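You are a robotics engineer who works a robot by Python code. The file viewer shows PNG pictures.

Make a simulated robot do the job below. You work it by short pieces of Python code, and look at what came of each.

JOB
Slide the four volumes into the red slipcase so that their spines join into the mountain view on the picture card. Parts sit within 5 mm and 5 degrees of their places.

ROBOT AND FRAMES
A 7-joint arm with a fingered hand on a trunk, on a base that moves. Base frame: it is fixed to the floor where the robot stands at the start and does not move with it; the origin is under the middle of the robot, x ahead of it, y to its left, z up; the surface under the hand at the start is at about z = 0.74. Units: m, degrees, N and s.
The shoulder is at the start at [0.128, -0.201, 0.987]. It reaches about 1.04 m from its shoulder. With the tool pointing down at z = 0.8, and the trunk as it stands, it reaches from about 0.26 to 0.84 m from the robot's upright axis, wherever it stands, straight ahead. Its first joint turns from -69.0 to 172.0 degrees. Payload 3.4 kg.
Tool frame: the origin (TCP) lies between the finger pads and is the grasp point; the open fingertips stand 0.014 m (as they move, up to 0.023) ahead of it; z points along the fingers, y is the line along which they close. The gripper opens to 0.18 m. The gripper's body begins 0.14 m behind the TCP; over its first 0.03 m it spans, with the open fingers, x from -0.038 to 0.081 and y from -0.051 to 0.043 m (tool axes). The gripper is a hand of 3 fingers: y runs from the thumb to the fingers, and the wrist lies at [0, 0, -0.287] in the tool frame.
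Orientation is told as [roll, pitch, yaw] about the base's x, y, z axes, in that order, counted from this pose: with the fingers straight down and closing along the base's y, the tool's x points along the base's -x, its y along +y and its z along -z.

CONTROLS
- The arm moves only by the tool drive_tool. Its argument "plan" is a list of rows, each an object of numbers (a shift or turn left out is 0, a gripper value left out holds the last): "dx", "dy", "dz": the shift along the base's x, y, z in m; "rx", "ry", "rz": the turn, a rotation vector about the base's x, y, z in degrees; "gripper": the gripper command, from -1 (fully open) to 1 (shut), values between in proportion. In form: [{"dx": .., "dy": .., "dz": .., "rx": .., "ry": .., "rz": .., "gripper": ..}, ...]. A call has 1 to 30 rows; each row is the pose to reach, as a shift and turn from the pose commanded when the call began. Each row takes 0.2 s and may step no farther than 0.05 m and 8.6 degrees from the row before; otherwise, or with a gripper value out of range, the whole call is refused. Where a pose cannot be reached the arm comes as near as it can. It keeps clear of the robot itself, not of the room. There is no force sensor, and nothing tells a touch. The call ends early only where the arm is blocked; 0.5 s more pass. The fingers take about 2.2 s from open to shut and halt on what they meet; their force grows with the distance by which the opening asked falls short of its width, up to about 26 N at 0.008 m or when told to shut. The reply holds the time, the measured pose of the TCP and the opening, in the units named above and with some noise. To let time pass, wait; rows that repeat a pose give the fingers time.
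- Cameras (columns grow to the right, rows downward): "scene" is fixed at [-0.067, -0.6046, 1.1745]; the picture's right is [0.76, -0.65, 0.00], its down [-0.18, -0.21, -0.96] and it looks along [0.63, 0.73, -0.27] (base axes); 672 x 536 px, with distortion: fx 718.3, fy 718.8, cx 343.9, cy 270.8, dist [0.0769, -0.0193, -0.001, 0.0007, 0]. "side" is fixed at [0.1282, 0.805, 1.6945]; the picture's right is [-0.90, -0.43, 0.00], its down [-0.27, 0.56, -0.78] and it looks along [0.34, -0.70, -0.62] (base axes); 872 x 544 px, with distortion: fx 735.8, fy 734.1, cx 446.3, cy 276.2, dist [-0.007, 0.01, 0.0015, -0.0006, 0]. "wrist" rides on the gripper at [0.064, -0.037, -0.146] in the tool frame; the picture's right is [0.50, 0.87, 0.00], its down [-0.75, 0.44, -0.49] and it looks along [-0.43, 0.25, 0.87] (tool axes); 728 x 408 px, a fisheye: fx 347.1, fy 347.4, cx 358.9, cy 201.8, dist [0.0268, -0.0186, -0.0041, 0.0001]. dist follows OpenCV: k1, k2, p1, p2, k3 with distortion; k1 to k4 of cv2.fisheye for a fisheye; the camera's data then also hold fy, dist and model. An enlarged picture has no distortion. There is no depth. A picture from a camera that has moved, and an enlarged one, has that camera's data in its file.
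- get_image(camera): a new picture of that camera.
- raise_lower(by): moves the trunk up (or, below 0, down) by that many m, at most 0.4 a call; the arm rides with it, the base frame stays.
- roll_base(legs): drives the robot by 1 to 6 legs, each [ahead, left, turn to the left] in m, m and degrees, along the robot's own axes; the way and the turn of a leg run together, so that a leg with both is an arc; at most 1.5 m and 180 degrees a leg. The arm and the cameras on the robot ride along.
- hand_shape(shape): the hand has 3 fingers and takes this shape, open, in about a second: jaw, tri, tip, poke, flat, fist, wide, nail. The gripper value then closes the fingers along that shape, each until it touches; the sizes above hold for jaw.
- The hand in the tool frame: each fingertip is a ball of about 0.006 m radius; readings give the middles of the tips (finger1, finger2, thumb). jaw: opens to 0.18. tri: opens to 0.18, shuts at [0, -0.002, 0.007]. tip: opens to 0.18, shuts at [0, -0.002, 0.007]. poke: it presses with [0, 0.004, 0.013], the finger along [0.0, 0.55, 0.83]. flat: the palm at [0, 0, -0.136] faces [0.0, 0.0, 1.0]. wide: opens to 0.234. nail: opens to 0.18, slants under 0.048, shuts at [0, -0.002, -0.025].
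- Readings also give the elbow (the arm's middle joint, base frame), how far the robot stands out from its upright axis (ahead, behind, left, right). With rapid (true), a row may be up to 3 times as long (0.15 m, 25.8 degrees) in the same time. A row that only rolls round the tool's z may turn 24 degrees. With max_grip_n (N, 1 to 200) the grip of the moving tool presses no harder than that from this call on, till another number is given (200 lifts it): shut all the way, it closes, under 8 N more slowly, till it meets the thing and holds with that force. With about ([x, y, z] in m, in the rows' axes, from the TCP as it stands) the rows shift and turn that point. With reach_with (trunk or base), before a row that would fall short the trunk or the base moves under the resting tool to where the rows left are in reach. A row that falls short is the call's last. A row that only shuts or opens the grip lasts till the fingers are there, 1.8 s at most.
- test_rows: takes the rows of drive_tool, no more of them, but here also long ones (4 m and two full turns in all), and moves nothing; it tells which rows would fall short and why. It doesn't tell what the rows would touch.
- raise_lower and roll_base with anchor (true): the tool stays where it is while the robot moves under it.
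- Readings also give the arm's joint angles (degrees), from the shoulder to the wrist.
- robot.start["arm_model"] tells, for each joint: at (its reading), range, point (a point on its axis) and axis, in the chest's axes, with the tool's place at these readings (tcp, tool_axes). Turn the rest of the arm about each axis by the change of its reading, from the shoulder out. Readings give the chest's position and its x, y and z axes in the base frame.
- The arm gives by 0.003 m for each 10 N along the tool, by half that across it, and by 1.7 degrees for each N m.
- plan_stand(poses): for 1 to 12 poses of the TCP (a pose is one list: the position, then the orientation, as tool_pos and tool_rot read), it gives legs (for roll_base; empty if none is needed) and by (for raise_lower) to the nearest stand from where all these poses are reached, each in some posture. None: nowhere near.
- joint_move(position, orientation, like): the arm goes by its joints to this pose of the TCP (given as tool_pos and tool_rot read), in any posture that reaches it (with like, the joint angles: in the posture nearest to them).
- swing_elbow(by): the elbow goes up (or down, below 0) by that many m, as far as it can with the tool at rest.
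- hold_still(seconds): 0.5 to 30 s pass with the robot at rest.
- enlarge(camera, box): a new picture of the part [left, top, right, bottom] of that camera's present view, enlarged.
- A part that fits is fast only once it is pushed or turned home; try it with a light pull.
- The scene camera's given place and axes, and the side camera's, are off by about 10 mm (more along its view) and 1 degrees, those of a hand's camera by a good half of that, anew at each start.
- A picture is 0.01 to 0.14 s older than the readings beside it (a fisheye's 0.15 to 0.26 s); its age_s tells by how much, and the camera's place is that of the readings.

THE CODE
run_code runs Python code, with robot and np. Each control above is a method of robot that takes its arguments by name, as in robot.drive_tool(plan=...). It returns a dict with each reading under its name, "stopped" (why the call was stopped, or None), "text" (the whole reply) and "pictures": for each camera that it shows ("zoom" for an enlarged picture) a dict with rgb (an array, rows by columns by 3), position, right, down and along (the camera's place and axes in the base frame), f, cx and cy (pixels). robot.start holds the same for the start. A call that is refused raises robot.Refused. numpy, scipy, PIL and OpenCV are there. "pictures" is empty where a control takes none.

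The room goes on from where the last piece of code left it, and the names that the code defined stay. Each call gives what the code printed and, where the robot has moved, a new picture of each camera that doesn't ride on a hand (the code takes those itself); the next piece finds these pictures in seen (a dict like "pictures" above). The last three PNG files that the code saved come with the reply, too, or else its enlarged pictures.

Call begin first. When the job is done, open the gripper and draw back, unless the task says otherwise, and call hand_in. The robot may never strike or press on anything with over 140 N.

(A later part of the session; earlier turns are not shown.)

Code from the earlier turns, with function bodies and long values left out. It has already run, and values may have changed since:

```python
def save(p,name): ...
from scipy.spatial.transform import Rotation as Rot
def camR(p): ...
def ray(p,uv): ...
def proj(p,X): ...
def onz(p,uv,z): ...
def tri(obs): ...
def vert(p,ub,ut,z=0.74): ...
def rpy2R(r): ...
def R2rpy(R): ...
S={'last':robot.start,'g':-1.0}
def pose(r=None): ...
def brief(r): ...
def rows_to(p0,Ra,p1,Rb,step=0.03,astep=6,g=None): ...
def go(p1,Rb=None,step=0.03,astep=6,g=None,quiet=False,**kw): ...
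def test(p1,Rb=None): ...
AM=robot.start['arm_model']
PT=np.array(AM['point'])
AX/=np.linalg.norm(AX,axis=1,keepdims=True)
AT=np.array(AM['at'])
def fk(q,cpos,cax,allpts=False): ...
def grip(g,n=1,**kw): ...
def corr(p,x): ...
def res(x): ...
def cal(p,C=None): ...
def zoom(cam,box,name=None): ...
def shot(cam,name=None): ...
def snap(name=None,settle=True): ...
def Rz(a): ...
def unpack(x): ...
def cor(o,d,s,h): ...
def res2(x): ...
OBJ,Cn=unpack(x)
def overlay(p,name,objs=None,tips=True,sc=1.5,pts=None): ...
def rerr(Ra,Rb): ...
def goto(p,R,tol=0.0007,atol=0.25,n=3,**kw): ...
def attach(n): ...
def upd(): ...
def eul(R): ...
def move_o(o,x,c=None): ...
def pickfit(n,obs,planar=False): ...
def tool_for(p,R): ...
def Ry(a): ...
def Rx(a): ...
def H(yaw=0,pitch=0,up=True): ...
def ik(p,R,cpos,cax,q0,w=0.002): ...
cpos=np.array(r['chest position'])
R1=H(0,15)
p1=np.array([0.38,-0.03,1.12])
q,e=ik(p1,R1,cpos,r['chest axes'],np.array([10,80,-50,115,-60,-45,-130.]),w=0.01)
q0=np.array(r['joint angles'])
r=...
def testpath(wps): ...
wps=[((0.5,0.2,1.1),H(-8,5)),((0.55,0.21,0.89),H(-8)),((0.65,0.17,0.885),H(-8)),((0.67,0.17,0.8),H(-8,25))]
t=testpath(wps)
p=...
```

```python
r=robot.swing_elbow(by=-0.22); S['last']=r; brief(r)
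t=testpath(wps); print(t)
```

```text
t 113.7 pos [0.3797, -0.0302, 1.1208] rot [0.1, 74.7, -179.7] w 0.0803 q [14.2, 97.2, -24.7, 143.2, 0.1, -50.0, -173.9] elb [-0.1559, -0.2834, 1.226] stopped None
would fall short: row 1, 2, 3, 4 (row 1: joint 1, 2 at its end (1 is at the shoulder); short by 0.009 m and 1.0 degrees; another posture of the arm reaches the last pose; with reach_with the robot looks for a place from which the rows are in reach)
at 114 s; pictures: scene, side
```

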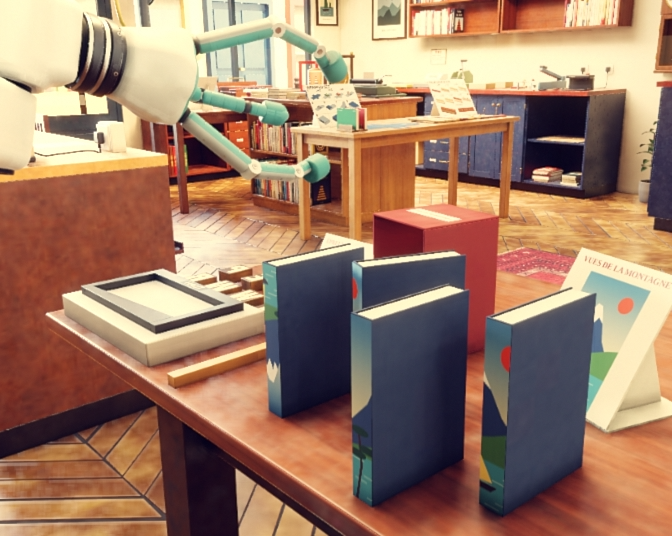

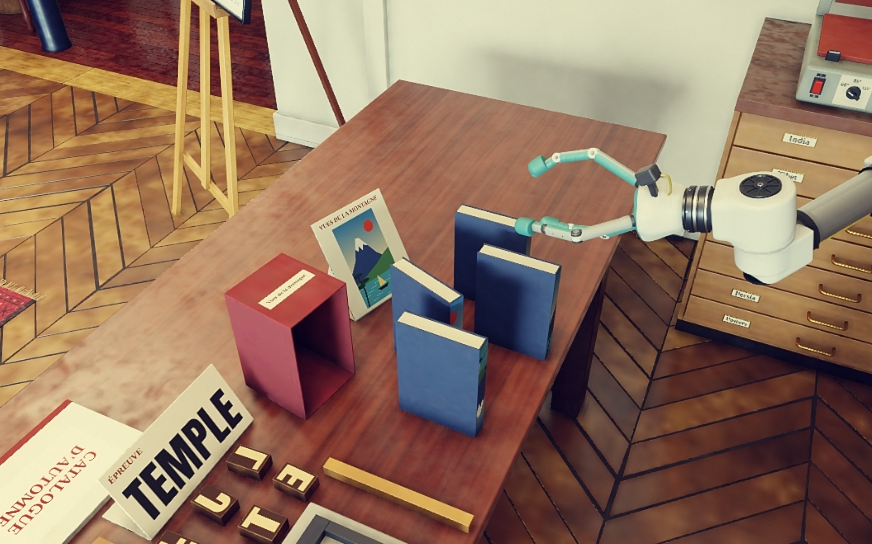

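```python
def fkfast(q,cpos,C):
    R=np.eye(3); t=np.zeros(3); P=[];A=[]
    for i in range(7):
        P.append(R@PT[i]+t); A.append(R@AX[i]); a=np.radians(q[i]-AT[i]); k=AX[i]
        K=np.array([[0,-k[2],k[1]],[k[2],0,-k[0]],[-k[1],k[0],0]]); Ri=np.eye(3)+np.sin(a)*K+(1-np.cos(a))*K@K
        t=t+R@(PT[i]-Ri@PT[i]); R=R@Ri
    return C@(R@AM['tcp']+t)+cpos, C@R@TA, np.array(P)@C.T+cpos, np.array(A)@C.T
TA=np.array(AM['tool_axes']).T; u,s_,vt=np.linalg.svd(TA); TA=u@vt
def ik2(p,R,cpos,C,q,pref,it=60):
    q=np.array(q,float)
    for _ in range(it):
        a,b,P,A=fkfast(q,cpos,C); e=np.r_[p-a,Rot.from_matrix(R@b.T).as_rotvec()*0.3]
        J=np.vstack([np.cross(A,a-P).T,A.T*0.3]); Ji=J.T@np.linalg.inv(J@J.T+1e-4*np.eye(6))
        z=np.radians(pref-q)*0.1*np.array([0,1,0,0,0,0,0])
        dq=np.degrees(Ji@e+(np.eye(7)-Ji@J)@z); dq*=min(1,15/np.abs(dq).max()); q=q+dq
    return q,np.linalg.norm(e),P
r=S['last']; C=np.array(r['chest axes']).T; c0=np.array(r['chest position'])
def KPs(pt,up): return [('Apre',(0.34,-0.14,0.9),H(0,pt,up)),('Aup',(0.43,-0.14,1.11),H(0,pt,up)),('over',(0.55,0.19,1.11),H(-8,pt,up)),('ins1',(0.65,0.16,0.885),H(-8,pt,up)),('push1',(0.67,0.17,0.8),H(-8,25,up)),('Bpre',(0.42,-0.23,0.9),H(0,pt,up)),('Cpre',(0.46,0.01,0.9),H(-19,pt,up)),('ins4',(0.64,0.07,0.885),H(-8,pt,up))]
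for off in [(0,0,0),(0,0.12,0),(0.05,0,0.15)]:
  for q2 in [30,55]:
    print(off,q2); q=np.array([20,50,-50,115,-60,-45,-130.])
    for n,p,R in KPs(20,True):
        q,e,P=ik2(np.array(p),R,c0+off,C,q,np.array([0,q2,0,0,0,0,0])); print(' ',n,np.round(q),round(e,4),np.round(P[3],2))
```

```text
(0, 0, 0) 30
  Apre [  27.   98.  -70.  118.  -53.  -34. -129.] 0.0 [-0.18 -0.29  1.21]
  Aup [  50.   95.  -55.  127.   20.  -33. -194.] 0.0001 [-0.17 -0.29  1.21]
  over [  68.   29.  -65.  111.    4.  -89. -200.] 0.0 [ 0.14 -0.07  1.05]
  ins1 [  58.   27.  -74.   79.  -12.  -58. -184.] 0.0 [ 0.12 -0.05  0.98]
  push1 [  60.   21.  -82.   65.   -9.  -50. -178.] 0.0 [ 0.13 -0.01  0.98]
  Bpre [  39.   91.  -68.   95.  -72.  -14. -108.] 0.0 [-0.16 -0.29  1.17]
  Cpre [  31.   47.  -54.  117.  -20.  -76. -188.] 0.0 [-0.04 -0.17  0.95]
  ins4 [  47.   31.  -56.   83.  -14.  -51. -197.] 0.0 [ 0.07 -0.08  0.95]
(0, 0, 0) 55
  Apre [  22.   98.  -65.  118.  -53.  -35. -128.] 0.0 [-0.17 -0.29  1.22]
  Aup [  39.   97.  -45.  127.   18.  -32. -191.] 0.0 [-0.17 -0.29  1.22]
  over [  79.   34.  -78.  112.   10.  -87. -189.] 0.0 [ 0.15 -0.09  1.11]
  ins1 [  70.   30.  -94.   80.   -6.  -59. -170.] 0.0 [ 0.14 -0.06  1.04]
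  push1 [  69.   23.  -99.   66.   -3.  -51. -166.] 0.0 [ 0.15 -0.02  1.03]
  Bpre [  63.   91.  -92.   95.  -72.  -14. -108.] 0.0 [-0.16 -0.29  1.17]
  Cpre [  63.   57.  -94.  118.  -13.  -80. -165.] 0.0 [ 0.02 -0.21  1.06]
  ins4 [  71.   40.  -96.   85.   -7.  -52. -168.] 0.0 [ 0.11 -0.13  1.06]
(0, 0.12, 0) 30
  Apre [ 35. 102. -72. 100. -90. -21. -86.] 0.0 [-0.2  -0.16  1.23]
  Aup [ 67.  98. -64.  96. -83.  19. -94.] 0.0 [-0.2  -0.17  1.21]
  over [  66.   45.  -41.  110. -158.   78.  -41.] 0.0 [ 0.08 -0.04  1.07]
  ins1 [  50.   35.  -41.   83. -176.   48.  -39.] 0.0 [0.07 0.01 0.98]
  push1 [  51.   29.  -44.   69. -176.   41.  -40.] 0.0 [0.09 0.05 0.97]
  Bpre [  30.   91.  -47.   85. -171.   -7.   -8.] 0.0 [-0.15 -0.17  1.18]
  Cpre [  23.   61.  -24.  117. -176.   61.  -24.] 0.0 [-0.09 -0.11  1.01]
  ins4 [  41.   37.  -24.   81. -167.   40.  -57.] 0.0 [ 0.03 -0.01  0.95]
(0, 0.12, 0) 55
  Apre [ 28. 102. -67. 100. -89. -23. -86.] 0.0 [-0.19 -0.16  1.24]
  Aup [ 61.  99. -59.  96. -82.  17. -94.] 0.0 [-0.2  -0.17  1.22]
  over [  75.   49.  -54.  109. -155.   75.  -33.] 0.0 [ 0.08 -0.06  1.12]
  ins1 [  65.   41.  -66.   82. -174.   48.  -20.] 0.0 [ 0.1  -0.01  1.05]
  push1 [  66.   34.  -73.   68. -172.   41.  -18.] 0.0 [0.12 0.03 1.04]
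  Bpre [  56.   91.  -72.   86. -178.   -5.   -2.] 0.0 [-0.16 -0.17  1.18]
  Cpre [  58.   71.  -68.  117. -176.   63.   -3.] 0.0 [-0.05 -0.14  1.11]
  ins4 [  68.   50.  -71.   81. -169.   39.  -19.] 0.0 [ 0.07 -0.06  1.08]
(0.05, 0, 0.15) 30
  Apre [ -27.   78.  -23.  103.  -75.  -36. -122.] 0.0001 [-0.15 -0.28  1.24]
  Aup [  31.   98.  -63.  120.  -36.  -29. -144.] 0.0 [-0.13 -0.29  1.37]
  over [  47.   30.  -64.  113.  -16.  -83. -196.] 0.0 [ 0.12 -0.07  1.09]
  ins1 [  45.   24.  -73.   69.  -31.  -50. -169.] 0.0 [ 0.12 -0.03  1.07]
  push1 [  49.   16.  -83.   48.  -29.  -42. -158.] 0.0 [0.14 0.02 1.07]
  Bpre [ 20.  81. -63.  84. -90. -27. -95.] 0.0 [-0.09 -0.28  1.26]
  Cpre [  14.   42.  -52.  104.  -40.  -64. -175.] 0.0 [-0.06 -0.14  1.04]
  ins4 [  35.   29.  -57.   73.  -35.  -41. -177.] 0.0 [ 0.06 -0.07  1.05]
(0.05, 0, 0.15) 55
  Apre [ -13.   82.  -41.  103.  -73.  -41. -119.] 0.0 [-0.13 -0.28  1.26]
  Aup [  25.   99.  -58.  120.  -37.  -29. -142.] 0.0 [-0.12 -0.29  1.37]
  over [  59.   36.  -79.  114.  -10.  -84. -184.] 0.0 [ 0.14 -0.1   1.15]
  ins1 [  56.   27.  -93.   70.  -24.  -55. -158.] 0.0 [ 0.15 -0.05  1.11]
  push1 [  56.   17. -100.   50.  -21.  -45. -150.] 0.0 [0.16 0.01 1.1 ]
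  Bpre [ 49.  82. -97.  84. -85. -32. -94.] 0.0 [-0.07 -0.28  1.27]
  Cpre [  47.   53.  -97.  106.  -29.  -77. -152.] 0.0 [ 0.04 -0.19  1.14]
  ins4 [  58.   37.  -97.   74.  -26.  -50. -151.] 0.0 [ 0.13 -0.11  1.14]
at 114 s; pictures: none, as the robot has not moved
```

```python
for off in [(0,0,0),(0,-0.08,0)]:
  for q2 in [30,50]:
    print(off,q2); q=np.array([-20,40,0,115,-60,-45,30.])
    for n,p,R in KPs(15,False)+[('Dpre',(0.37,0.09,0.84),H(0,0,False))]:
        q,e,P=ik2(np.array(p),R,c0+off,C,q,np.array([0,q2,0,0,0,0,0]),it=200); print(' ',n,np.round(q),round(e,4),np.round(P[3],2))
```

```text
(0, 0, 0) 30
  Apre [-25.  39.  13. 128.   9. -27. -57.] 0.0 [-0.3  -0.15  0.92]
  Aup [ 22.  30.  17. 130.  31. -75. -82.] 0.0 [-0.05 -0.1   0.88]
  over [ 63.  28. -63. 111.  -5. -86. -21.] 0.0 [ 0.13 -0.06  1.02]
  ins1 [ 58.  27. -78.  77. -20. -56.   4.] 0.0 [ 0.11 -0.05  0.98]
  push1 [ 65.  22. -91.  65.  -6. -51.   9.] 0.0 [ 0.14 -0.02  1.01]
  Bpre [ 48.  90. -79.  94. -80. -20.  79.] 0.0 [-0.15 -0.29  1.17]
  Cpre [ 16.  33. -35. 114. -33. -66. -21.] 0.0 [-0.08 -0.1   0.87]
  ins4 [ 43.  29. -52.  81. -24. -46. -13.] 0.0 [ 0.05 -0.07  0.93]
  Dpre [ -9.  30. -23. 108. -82. -29.  15.] 0.0 [-0.23 -0.08  0.85]
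(0, 0, 0) 50
  Apre [-34.  54.  11. 121. -24. -20. -13.] 0.0 [-0.29 -0.22  0.99]
  Aup [ 10.  51.  11. 130.  32. -59. -62.] 0.0 [-0.12 -0.2   0.95]
  over [ 85.  37. -90. 113.   6. -84.   0.] 0.0 [ 0.14 -0.11  1.14]
  ins1 [  72.   29. -100.   79.  -12.  -59.   19.] 0.0 [ 0.14 -0.06  1.05]
  push1 [  70.   23. -102.   66.   -2.  -51.   16.] 0.0 [ 0.15 -0.02  1.03]
  Bpre [ 63.  90. -94.  94. -80. -21.  79.] 0.0 [-0.15 -0.29  1.17]
  Cpre [ 60.  56. -95. 116. -20. -81.  18.] 0.0 [ 0.02 -0.2   1.05]
  ins4 [ 70.  40. -97.  83. -16. -53.  20.] 0.0 [ 0.11 -0.13  1.05]
  Dpre [  54.   56. -111.  110.  -58.  -79.   38.] 0.0 [-0.   -0.2   1.02]
(0, -0.08, 0) 30
  Apre [-20.  32.   3. 133.  -2. -35. -57.] 0.0 [-0.28 -0.18  0.88]
  Aup [ 22.  30.   4. 136.  20. -76. -71.] 0.0 [-0.05 -0.18  0.88]
  over [ 77.  23. -80. 106.   1. -91.  -7.] 0.0 [ 0.17 -0.1   1.08]
  ins1 [ 70.  20. -96.  74. -12. -63.  15.] 0.0 [ 0.16 -0.08  1.03]
  push1 [  70.   13. -101.   60.   -0.  -54.   15.] 0.0 [ 0.17 -0.04  1.02]
  Bpre [  65.   87. -101.  105.  -55.  -31.   51.] 0.0 [-0.14 -0.36  1.16]
  Cpre [  66.   45. -102.  115.  -17.  -91.   20.] 0.0 [ 0.08 -0.23  1.04]
  ins4 [  73.   32. -102.   81.  -13.  -60.   20.] 0.0 [ 0.14 -0.16  1.05]
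  Dpre [  75.   36. -140.  111.  -40. -100.   45.] 0.0 [ 0.12 -0.19  1.06]
(0, -0.08, 0) 50
  Apre [-25.  50.  -2. 129. -25. -32. -19.] 0.0 [-0.27 -0.28  0.96]
  Aup [ 17.  50.  -3. 136.  20. -65. -51.] 0.0 [-0.09 -0.28  0.95]
  over [ 91.  26. -97. 108.  10. -89.   7.] 0.0 [ 0.18 -0.12  1.16]
  ins1 [  72.   20. -101.   74.  -10.  -64.   18.] 0.0 [ 0.16 -0.08  1.04]
  push1 [  71.   13. -103.   61.    0.  -54.   16.] 0.0 [ 0.17 -0.04  1.03]
  Bpre [  67.   87. -102.  105.  -55.  -31.   51.] 0.0 [-0.14 -0.36  1.16]
  Cpre [  66.   45. -102.  115.  -17.  -91.   19.] 0.0 [ 0.08 -0.23  1.04]
  ins4 [  72.   32. -100.   81.  -13.  -60.   19.] 0.0 [ 0.14 -0.16  1.05]
  Dpre [  50.   46. -106.  109.  -55.  -83.   29.] 0.0 [ 0.02 -0.24  0.98]
at 114 s; pictures: none, as the robot has not moved
```

```python
r=S['last']; R1=H(0,15,False); p1=np.array([0.42,0.0,1.15])
q,e,P=ik2(p1,R1,c0,C,np.array([20,40,-10,130,10,-65,-50.]),np.array([0,42,0,0,0,0,0]),it=200); print(q,e)
q0=np.array(r['joint angles'])
for s_ in np.linspace(0,1,7):
    a,b,pts=fk(q0+(q-q0)*s_,c0,r['chest axes'],True); print(a,pts[5],pts[3])
try:
    r=robot.joint_move(position=list(map(float,p1)),orientation=list(map(float,R2rpy(R1))),like=list(map(float,q))); S['last']=r; brief(r)
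except robot.Refused as ex: print(ex)
def G(yaw=0,pitch=15): return H(yaw,pitch,False)
wps=[((0.5,0.2,1.1),G(-8)),((0.55,0.21,0.89),G(-8)),((0.65,0.17,0.885),G(-8)),((0.67,0.17,0.8),G(-8,25))]
print(testpath(wps))
print(testpath([((0.33,-0.12,1.1),G()),((0.33,-0.12,0.885),G()),((0.43,-0.12,0.885),G()),((0.43,-0.12,1.11),G())]+wps))
```

```text
[ 30.0801  42.0005 -11.8317 140.0852  16.1261 -80.7716 -51.8499] 2.458668984307842e-10
[ 0.3744 -0.0271  1.1234] [ 0.097  -0.0276  1.1977] [-0.1567 -0.2854  1.2262]
[ 0.3853 -0.0326  1.1396] [ 0.1048 -0.0244  1.2007] [-0.1448 -0.2861  1.1681]
[ 0.3941 -0.0365  1.1503] [ 0.1125 -0.0207  1.2045] [-0.1277 -0.2772  1.112 ]
[ 0.4016 -0.0369  1.1555] [ 0.1201 -0.0167  1.2089] [-0.1061 -0.259   1.0596]
[ 0.4083 -0.0318  1.1562] [ 0.1276 -0.012   1.2138] [-0.0809 -0.232   1.0125]
[ 0.4145 -0.0199  1.1538] [ 0.1351 -0.0066  1.2189] [-0.0532 -0.1968  0.972 ]
[0.42 0.   1.15] [ 0.1425 -0.0001  1.2243] [-0.0243 -0.1544  0.9394]
t 117.7 pos [0.419, 0.0014, 1.1515] rot [-0.1, -75.0, 0.0] w 0.0803 q [-28.9, 104.5, 23.2, 139.4, 6.7, -54.3, 9.1] elb [-0.0943, -0.2694, 1.2622] stopped None
would fall short: row 2, 3, 4 (row 2: joint 1, 2 at its end (1 is at the shoulder); short by 0.184 m and 0.0 degrees; another posture of the arm reaches the last pose; with reach_with the robot looks for a place from which the rows are in reach)
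every row is in reach
at 118 s; pictures: scene, side
```

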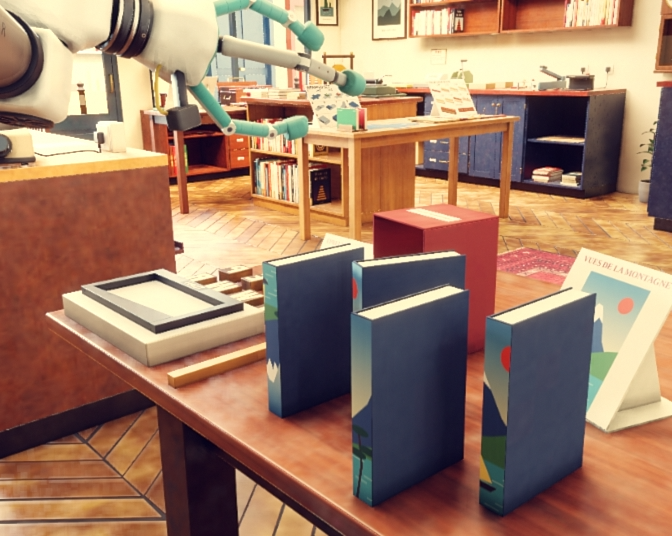

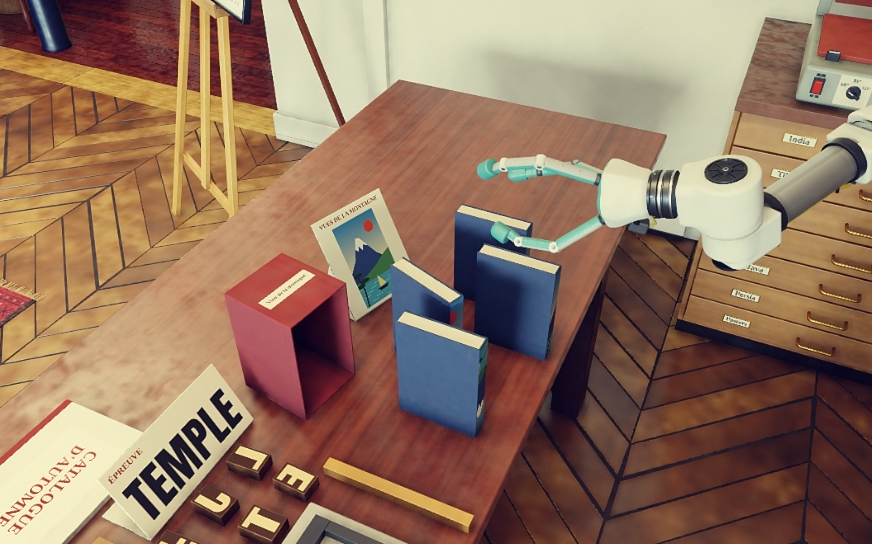

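```python
r=robot.swing_elbow(by=-0.28); S['last']=r; brief(r)
print(testpath(wps))
print(testpath([((0.33,-0.12,1.1),G()),((0.33,-0.12,0.885),G()),((0.43,-0.12,0.885),G()),((0.43,-0.12,1.11),G())]+wps))
```

```text
t 119.4 pos [0.4186, 0.0011, 1.1511] rot [-0.2, -75.0, 0.1] w 0.0803 q [-41.8, 100.1, 43.0, 141.1, 13.2, -57.5, 0.0] elb [-0.0861, -0.2766, 1.2156] stopped None
would fall short: row 2, 3, 4 (row 2: joint 1, 2 at its end (1 is at the shoulder); short by 0.163 m and 0.0 degrees; another posture of the arm reaches the last pose; with reach_with the robot looks for a place from which the rows are in reach)
every row is in reach
at 119 s; pictures: scene, side
```

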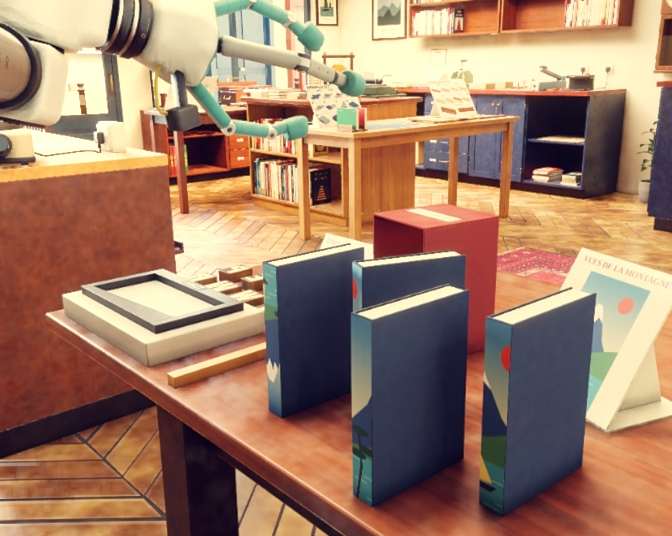

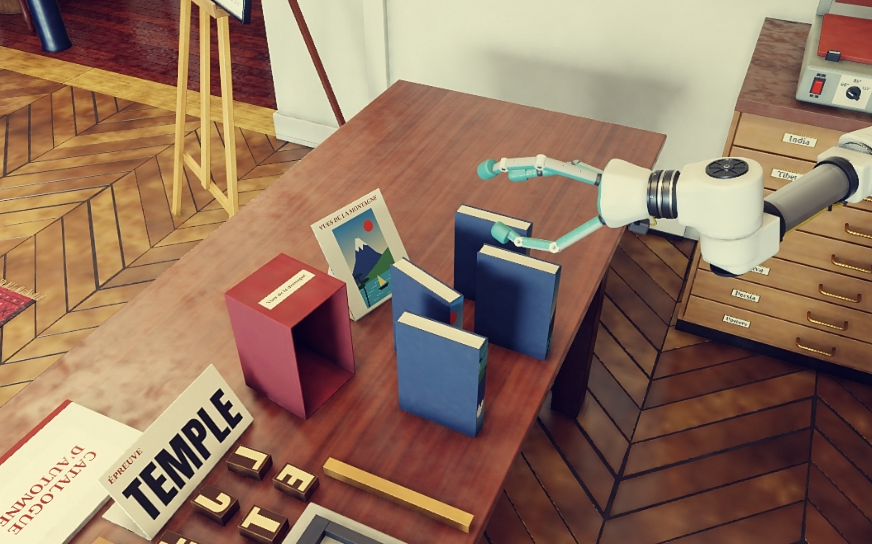

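```python
w2=[((0.31,-0.12,1.1),G()),((0.31,-0.12,0.885),G())]
print(testpath(w2+[((0.43,-0.12,0.885),G()),((0.43,-0.12,1.11),G())]+wps))
go(*w2[0]); go((0.31,-0.12,1.0),G(),step=0.02); go(*w2[1],step=0.02)
r=robot.swing_elbow(by=-0.1); S['last']=r; brief(r)
p=snap(); overlay(p,'o1')
```

```text
every row is in reach
t 124.0 pos [0.3115, -0.1211, 1.0978] rot [-0.3, -75.0, 0.1] w 0.0803 q [35.0, 125.8, -58.7, 136.8, -42.1, -27.8, 57.0] elb [-0.2577, -0.2286, 1.3523] stopped None
t 125.5 pos [0.3114, -0.1201, 1.0005] rot [0.1, -75.1, 0.5] w 0.0803 q [31.5, 113.3, -68.2, 132.6, -52.1, -37.2, 54.7] elb [-0.2146, -0.2652, 1.2882] stopped None
t 128.1 pos [0.3104, -0.1207, 0.8859] rot [0.3, -75.1, -0.3] w 0.0803 q [27.1, 98.9, -75.4, 122.9, -61.2, -45.7, 54.6] elb [-0.1768, -0.2821, 1.1995] stopped None
t 130.5 pos [0.3103, -0.1207, 0.8857] rot [0.3, -75.0, -0.5] w 0.0803 q [33.7, 98.8, -81.3, 123.0, -61.2, -44.7, 53.8] elb [-0.1796, -0.2841, 1.1943] stopped None
at 131 s; pictures: scene, side, o1.png
```

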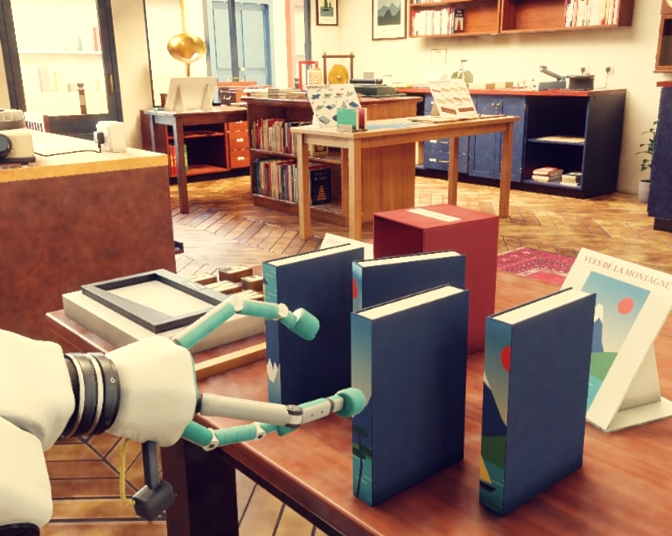

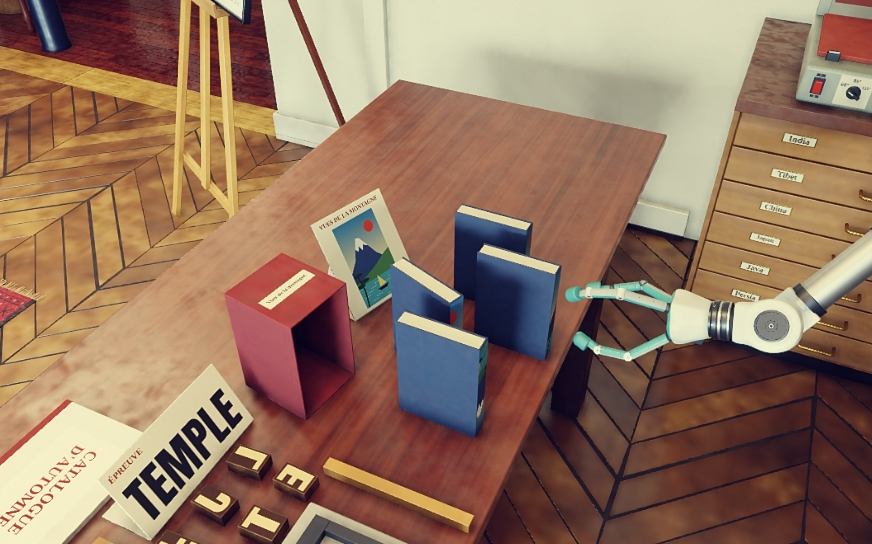

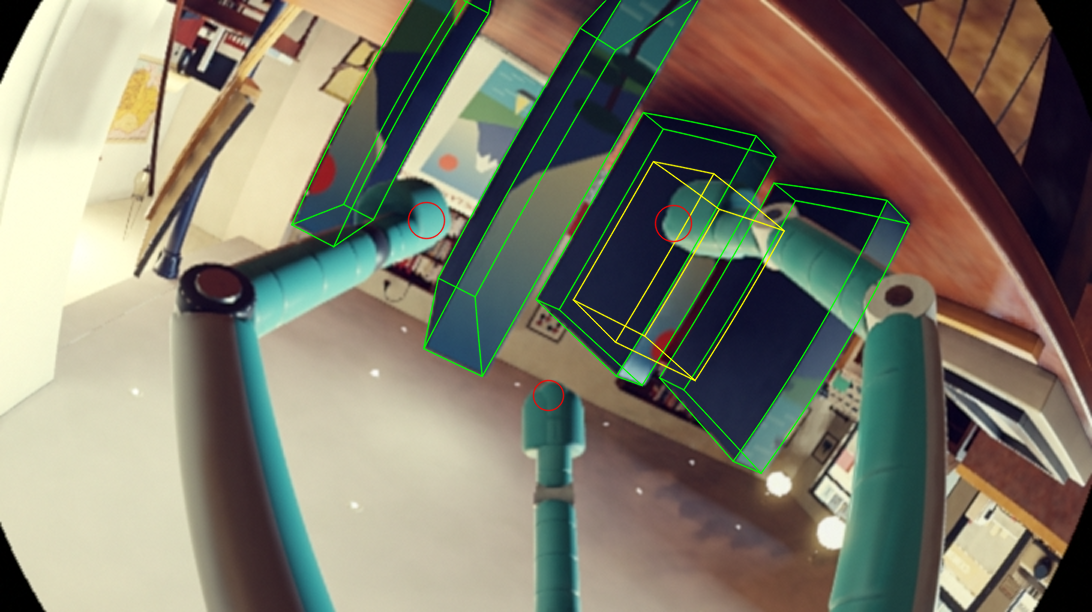

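```python
w3=[((0.31,-0.12,1.05),G()),((0.43,-0.12,1.11),G()),((0.5,0.2,1.1),G(-8)),((0.53,0.21,0.97),G(-8)),((0.55,0.21,0.885),G(-8))]
t=testpath(w3+wps[2:]); print(t)
if 'every' in t:
    for w in w3[:4]: go(*w)
    p=snap(); overlay(p,'o1')
```

```text
every row is in reach
t 132.8 pos [0.3073, -0.1177, 1.05] rot [0.3, -74.9, -0.6] w 0.0803 q [38.3, 118.5, -67.5, 136.5, -43.9, -31.9, 50.5] elb [-0.2481, -0.2534, 1.3114] stopped None
t 134.5 pos [0.4298, -0.1207, 1.1101] rot [0.3, -74.9, -0.5] w 0.0803 q [13.2, 111.0, -28.4, 125.5, -14.6, -28.3, 31.2] elb [-0.1584, -0.2631, 1.2951] stopped None
t 137.9 pos [0.5014, 0.2005, 1.0993] rot [0.3, -74.9, -7.8] w 0.0803 q [-57.0, 147.2, 49.9, 126.1, 19.3, -82.9, 31.6] elb [0.1337, -0.0849, 1.3072] stopped None
t 139.6 pos [0.5112, 0.2008, 1.0494] rot [0.4, -75.0, -8.0] w 0.0803 q [-67.4, 147.0, 51.9, 122.1, 11.8, -84.2, 31.1] elb [0.1533, -0.0895, 1.2583] stopped None
at 140 s; pictures: scene, side, o1.png
```

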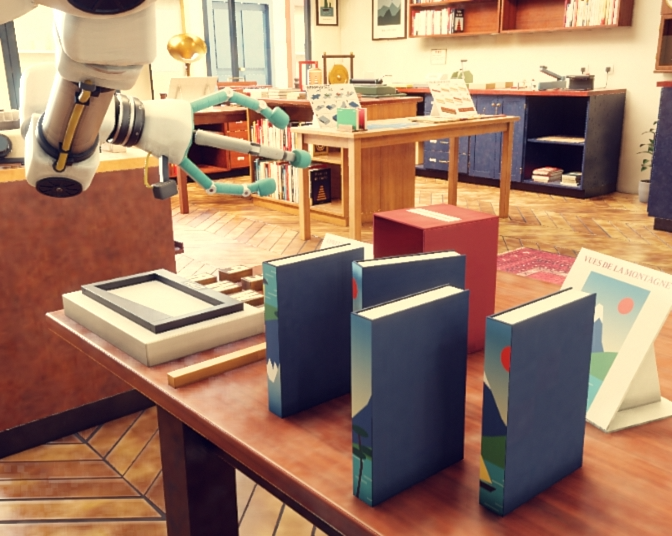

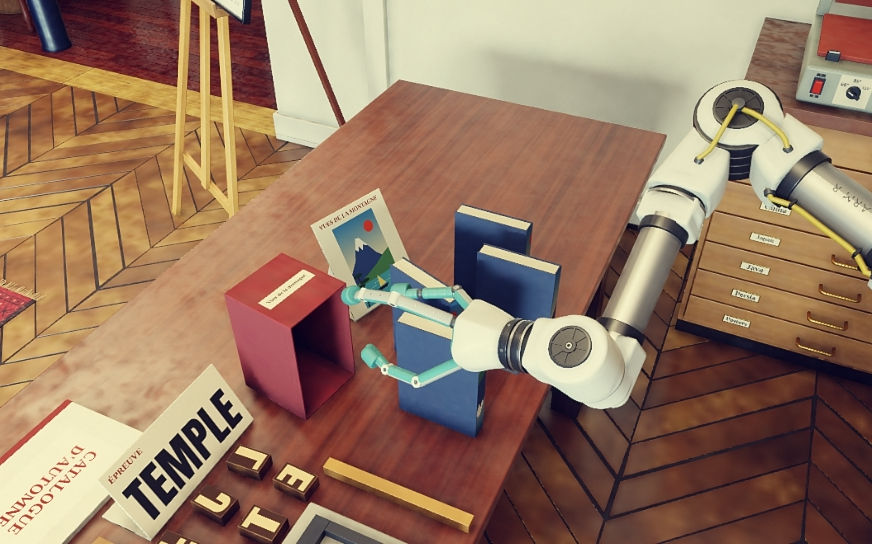

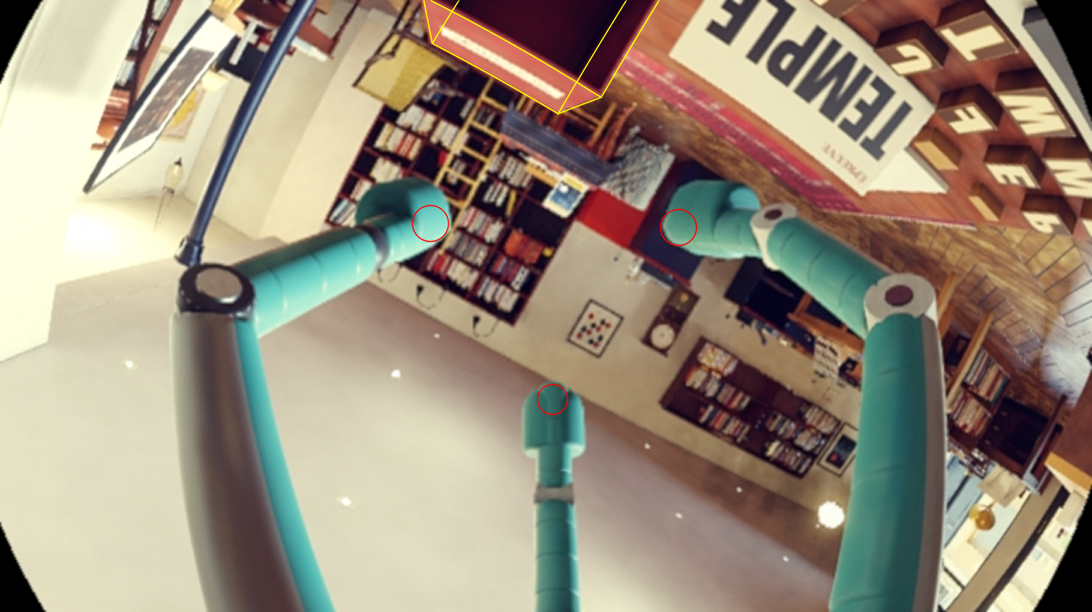

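```python
go((0.48,0.17,1.15),G(-8))
r=S['last']; c0=np.array(r['chest position']); C=np.array(r['chest axes']).T
p1=np.array([0.55,0.2,1.13]); R1=G(-8)
q,e,P=ik2(p1,R1,c0,C,np.array([63,28,-63,111,-5,-86,-21.]),np.array([0,27,0,0,0,0,0]),it=100); print(q,e,P[3])
q0=np.array(r['joint angles'])
for s_ in np.linspace(0,1,7):
    a,b,pts=fk(q0+(q-q0)*s_,c0,r['chest axes'],True); print(a,pts[5],pts[3])
```

```text
t 141.5 pos [0.4818, 0.1689, 1.1469] rot [-0.1, -74.7, -8.1] w 0.0803 q [-55.4, 140.1, 55.0, 130.6, 22.2, -83.6, 24.4] elb [0.1076, -0.1248, 1.3131] stopped None
[ 66.9798  26.8618 -61.8526 112.0398  -2.4818 -89.4396 -22.6534] 8.249896179440547e-08 [ 0.1487 -0.0492  1.0235]
[0.4789 0.1735 1.151 ] [0.2044 0.2132 1.2258] [ 0.1072 -0.127   1.3154]
[ 0.4659 -0.101   1.2412] [0.2235 0.0505 1.2688] [-0.0149 -0.2196  1.3254]
[ 0.3838 -0.3006  1.2261] [ 0.1974 -0.085   1.2615] [-0.1137 -0.2741  1.2525]
[ 0.3477 -0.3655  1.1171] [ 0.1881 -0.1412  1.1991] [-0.1405 -0.2823  1.1319]
[ 0.4087 -0.2791  1.0163] [ 0.2284 -0.0927  1.1396] [-0.0817 -0.2426  1.0235]
[ 0.5116 -0.0704  1.0192] [0.2814 0.0487 1.1429] [ 0.0335 -0.1609  0.9805]
[0.55 0.2  1.13] [0.2752 0.2385 1.2043] [ 0.1487 -0.0492  1.0235]
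at 142 s; pictures: scene, side
```

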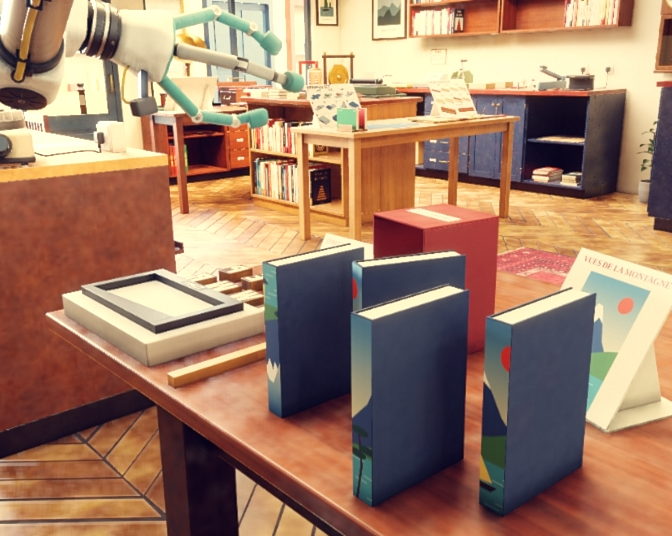

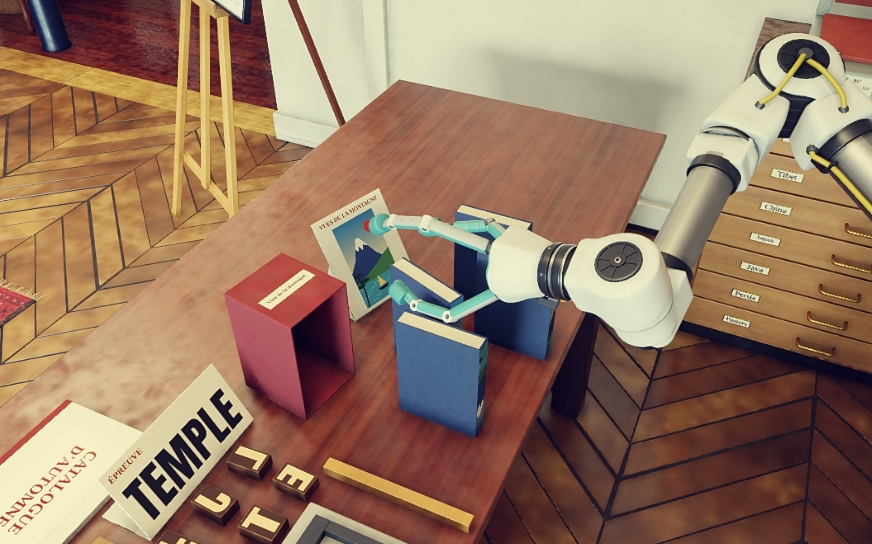

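```python
go((0.43,-0.12,1.17),G())
def jm(p,R,q):
    try:
        r=robot.joint_move(position=list(map(float,p)),orientation=list(map(float,R2rpy(R))),like=list(map(float,q))); S['last']=r; brief(r); return r
    except robot.Refused as ex: print('refused',ex)
def preview(q):
    r=S['last']; q0=np.array(r['joint angles'])
    for s_ in np.linspace(0,1,5):
        a,b,pts=fk(q0+(q-q0)*s_,np.array(r['chest position']),r['chest axes'],True); print('  ',a,pts[5],pts[3])
p1=np.array([0.43,-0.12,1.17])
q,e,P=ik2(p1,G(),c0,C,np.array([10,60,11,125,30,-55,-50.]),np.array([0,62,0,0,0,0,0]),it=100); print(q,e,P[3]); preview(q)
jm(p1,G(),q)
```

```text
t 144.1 pos [0.4302, -0.1179, 1.1708] rot [-1.3, -75.1, 1.2] w 0.0803 q [-33.3, 86.1, 42.2, 132.3, 27.4, -44.3, -24.1] elb [-0.1586, -0.2872, 1.1587] stopped None
[ 17.7136  62.1376   7.3421 132.5113  36.0928 -62.5235 -51.4434] 9.999163176939433e-08 [-0.1031 -0.2424  1.0123]
   [ 0.4263 -0.1137  1.1747] [ 0.1484 -0.1124  1.2474] [-0.1595 -0.2873  1.1569]
   [ 0.4134 -0.1549  1.1763] [ 0.1359 -0.1333  1.2471] [-0.172  -0.2839  1.1199]
   [ 0.4084 -0.1705  1.1708] [ 0.1317 -0.1427  1.2429] [-0.1671 -0.2755  1.0788]
   [ 0.4138 -0.1592  1.1657] [ 0.137  -0.1392  1.2397] [-0.1442 -0.2621  1.0403]
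   [ 0.4279 -0.1218  1.1693] [ 0.1504 -0.1221  1.2433] [-0.105  -0.2438  1.0107]
t 147.7 pos [0.4289, -0.1203, 1.1701] rot [-0.2, -74.7, 0.5] w 0.0803 q [-35.5, 86.3, 35.9, 130.1, 19.4, -40.2, -18.7] elb [-0.1646, -0.2837, 1.1934] stopped None
at 148 s; pictures: scene, side
```

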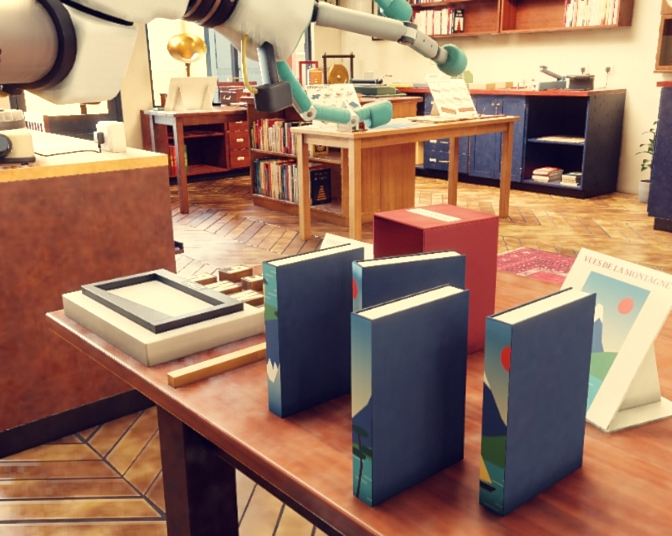

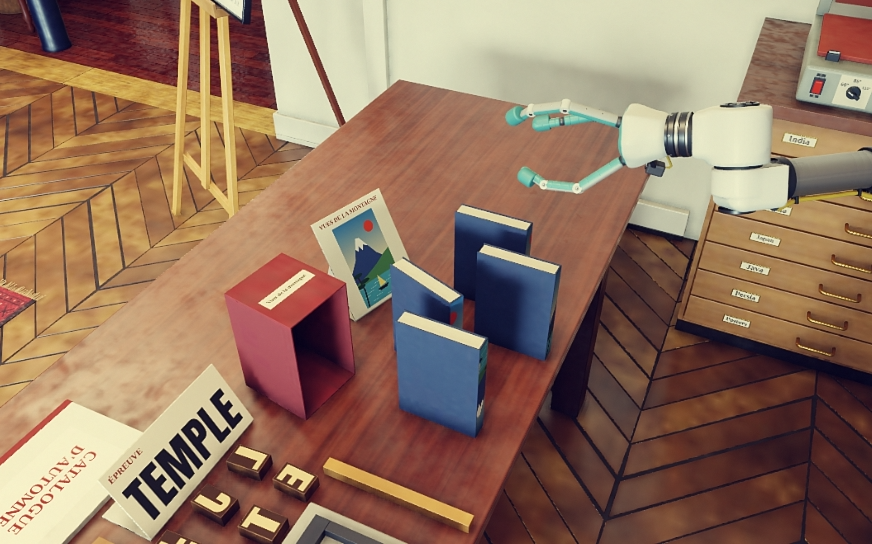

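```python
r=robot.swing_elbow(by=-0.22); S['last']=r; brief(r)
go((0.45,-0.1,1.15),G())
r=robot.swing_elbow(by=-0.1); S['last']=r; brief(r)
print(testpath(w3[2:]+wps[2:]))
```

```text
t 150.3 pos [0.4292, -0.1208, 1.17] rot [-0.3, -74.9, 0.6] w 0.0803 q [19.0, 47.5, 8.1, 132.1, 32.2, -68.9, -63.5] elb [-0.0827, -0.1853, 0.9739] stopped None
t 151.2 pos [0.4507, -0.0998, 1.1493] rot [1.2, -75.1, -1.6] w 0.0803 q [21.0, 44.4, 1.9, 130.2, 25.6, -67.5, -61.7] elb [-0.0672, -0.1679, 0.9619] stopped None
t 152.6 pos [0.4507, -0.0986, 1.1501] rot [1.2, -75.1, -1.3] w 0.0803 q [29.9, 19.5, 12.5, 129.6, 22.2, -82.6, -86.6] elb [0.0086, -0.0347, 0.9026] stopped None
every row is in reach
at 153 s; pictures: scene, side
```

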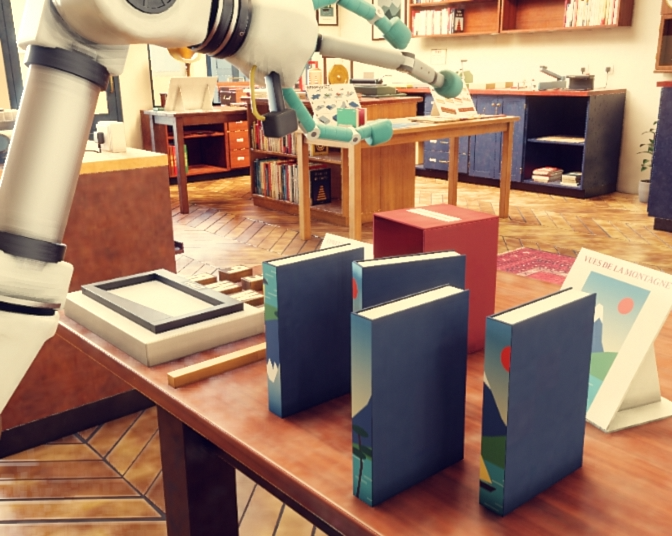

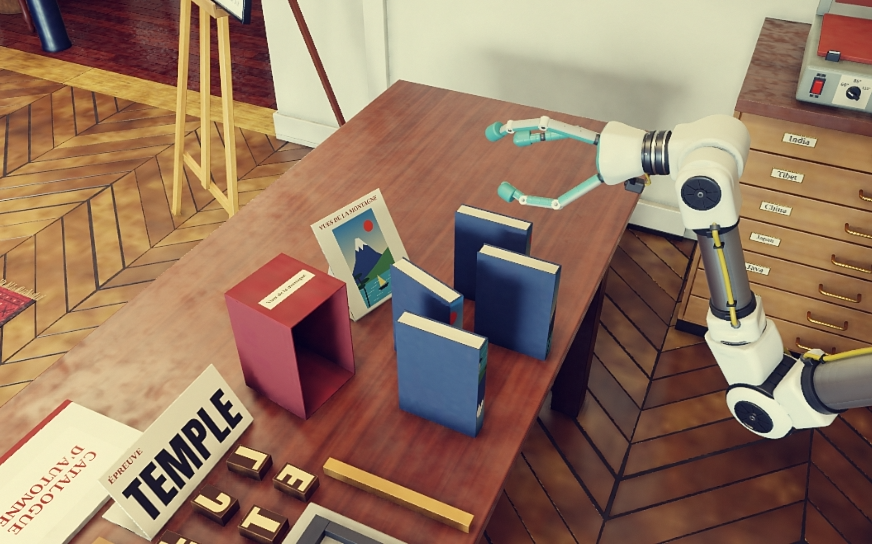

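```python
r=robot.swing_elbow(by=0.05); S['last']=r; brief(r)
go((0.5,0.2,1.1),G(-8)); go((0.52,0.215,0.97),G(-8))
goto((0.52,0.215,0.89),G(-8),step=0.02)
p=snap(); overlay(p,'o1')
```

```text
t 154.0 pos [0.4506, -0.0987, 1.1498] rot [1.4, -75.1, -1.8] w 0.0803 q [22.1, 40.7, 3.3, 130.2, 25.5, -69.9, -65.3] elb [-0.0592, -0.1529, 0.9488] stopped None
t 156.9 pos [0.5007, 0.1988, 1.1006] rot [-0.3, -74.9, -7.5] w 0.0803 q [38.2, 9.5, -39.8, 115.6, -24.4, -84.1, -46.6] elb [0.0565, 0.0584, 0.9164] stopped None
t 158.4 pos [0.5181, 0.2155, 0.9701] rot [-0.3, -75.0, -7.5] w 0.0803 q [28.4, 10.9, -43.0, 103.5, -34.4, -67.7, -33.8] elb [0.0032, 0.0485, 0.8814] stopped None
t 162.1 pos [0.5196, 0.2146, 0.8899] rot [1.2, -75.2, -9.7] w 0.0803 q [23.4, 11.4, -43.4, 94.9, -42.3, -58.7, -23.6] elb [-0.0285, 0.0457, 0.8643] stopped None
at 163 s; pictures: scene, side, o1.png
```

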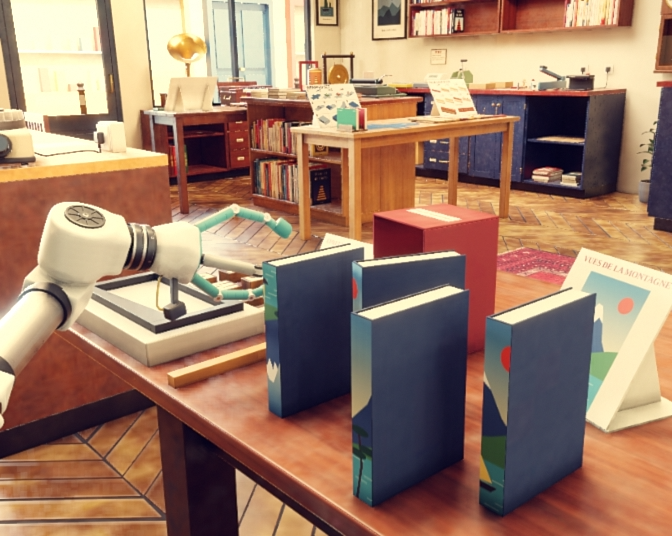

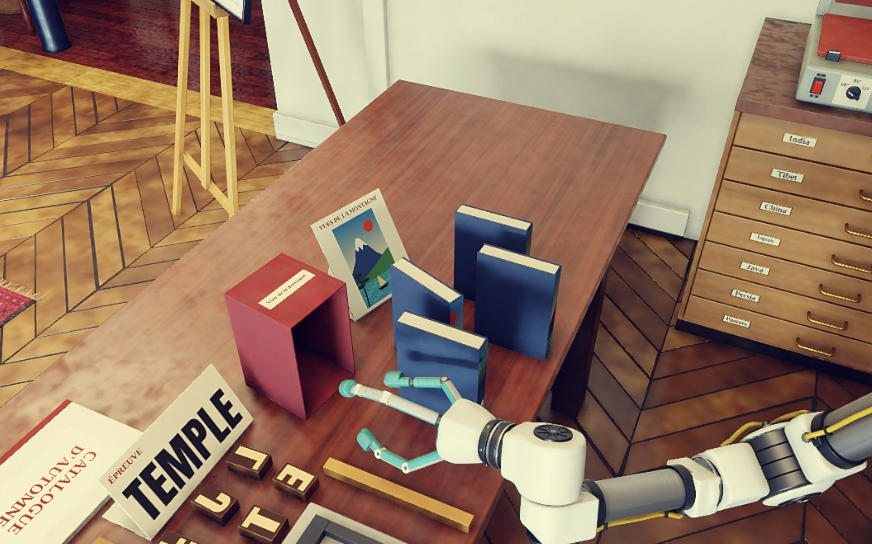

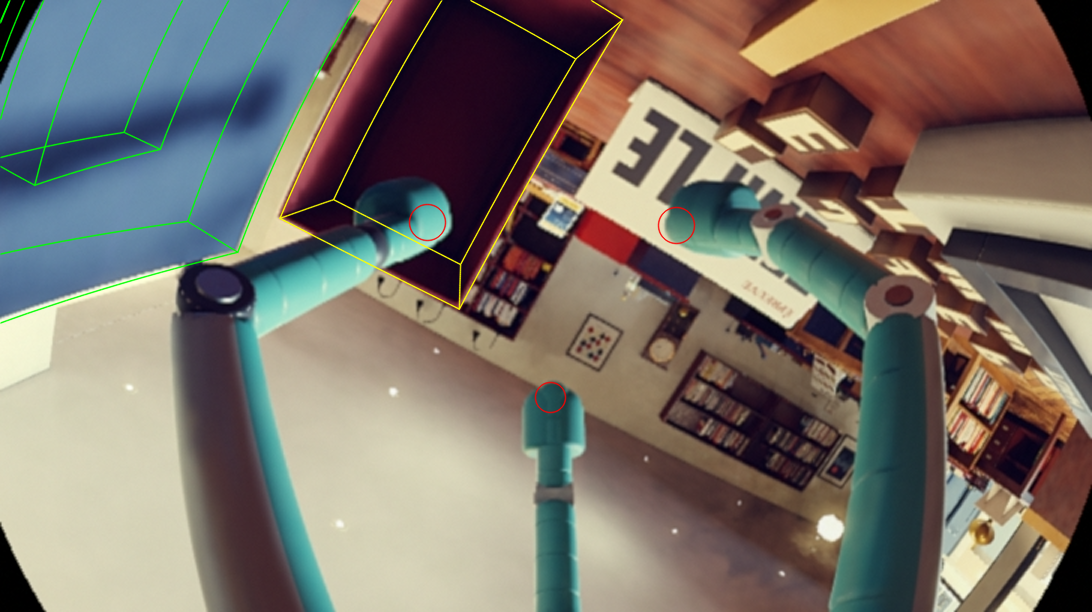

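```python
r=robot.swing_elbow(by=0.1); S['last']=r; brief(r)
go((0.58,0.2,0.85),G(-8,18),step=0.015)
p=snap(); overlay(p,'o1')
def zoomat(cam,X,half,name=None,base=None):
    b=base or shot(cam); X=np.array(X).reshape(-1,3); u=proj(cal(b),X).reshape(-1,2); Hh,Ww=b['rgb'].shape[:2]
    lo=np.maximum(u.min(0)-half,0); hi=np.minimum(u.max(0)+half,[Ww,Hh])
    return zoom(cam,[lo[0],lo[1],hi[0],hi[1]],name)
K=OBJ['K']
zoomat('wrist',cor(K,0,1,0),60,'k_bl',p); zoomat('wrist',cor(K,0,1,1),60,'k_tl',p)
```

```text
t 164.1 pos [0.5204, 0.215, 0.8902] rot [1.2, -75.3, -9.6] w 0.0803 q [46.6, 28.5, -77.8, 97.3, -28.1, -74.0, 2.7] elb [0.0632, -0.0547, 0.9615] stopped None
t 165.5 pos [0.58, 0.1987, 0.8503] rot [0.4, -71.7, -7.8] w 0.0803 q [49.5, 26.2, -77.6, 84.7, -23.3, -63.5, 4.0] elb [0.0832, -0.0435, 0.9708] stopped None
at 166 s; pictures: scene, side, o1.png, k_bl.png, k_tl.png
```

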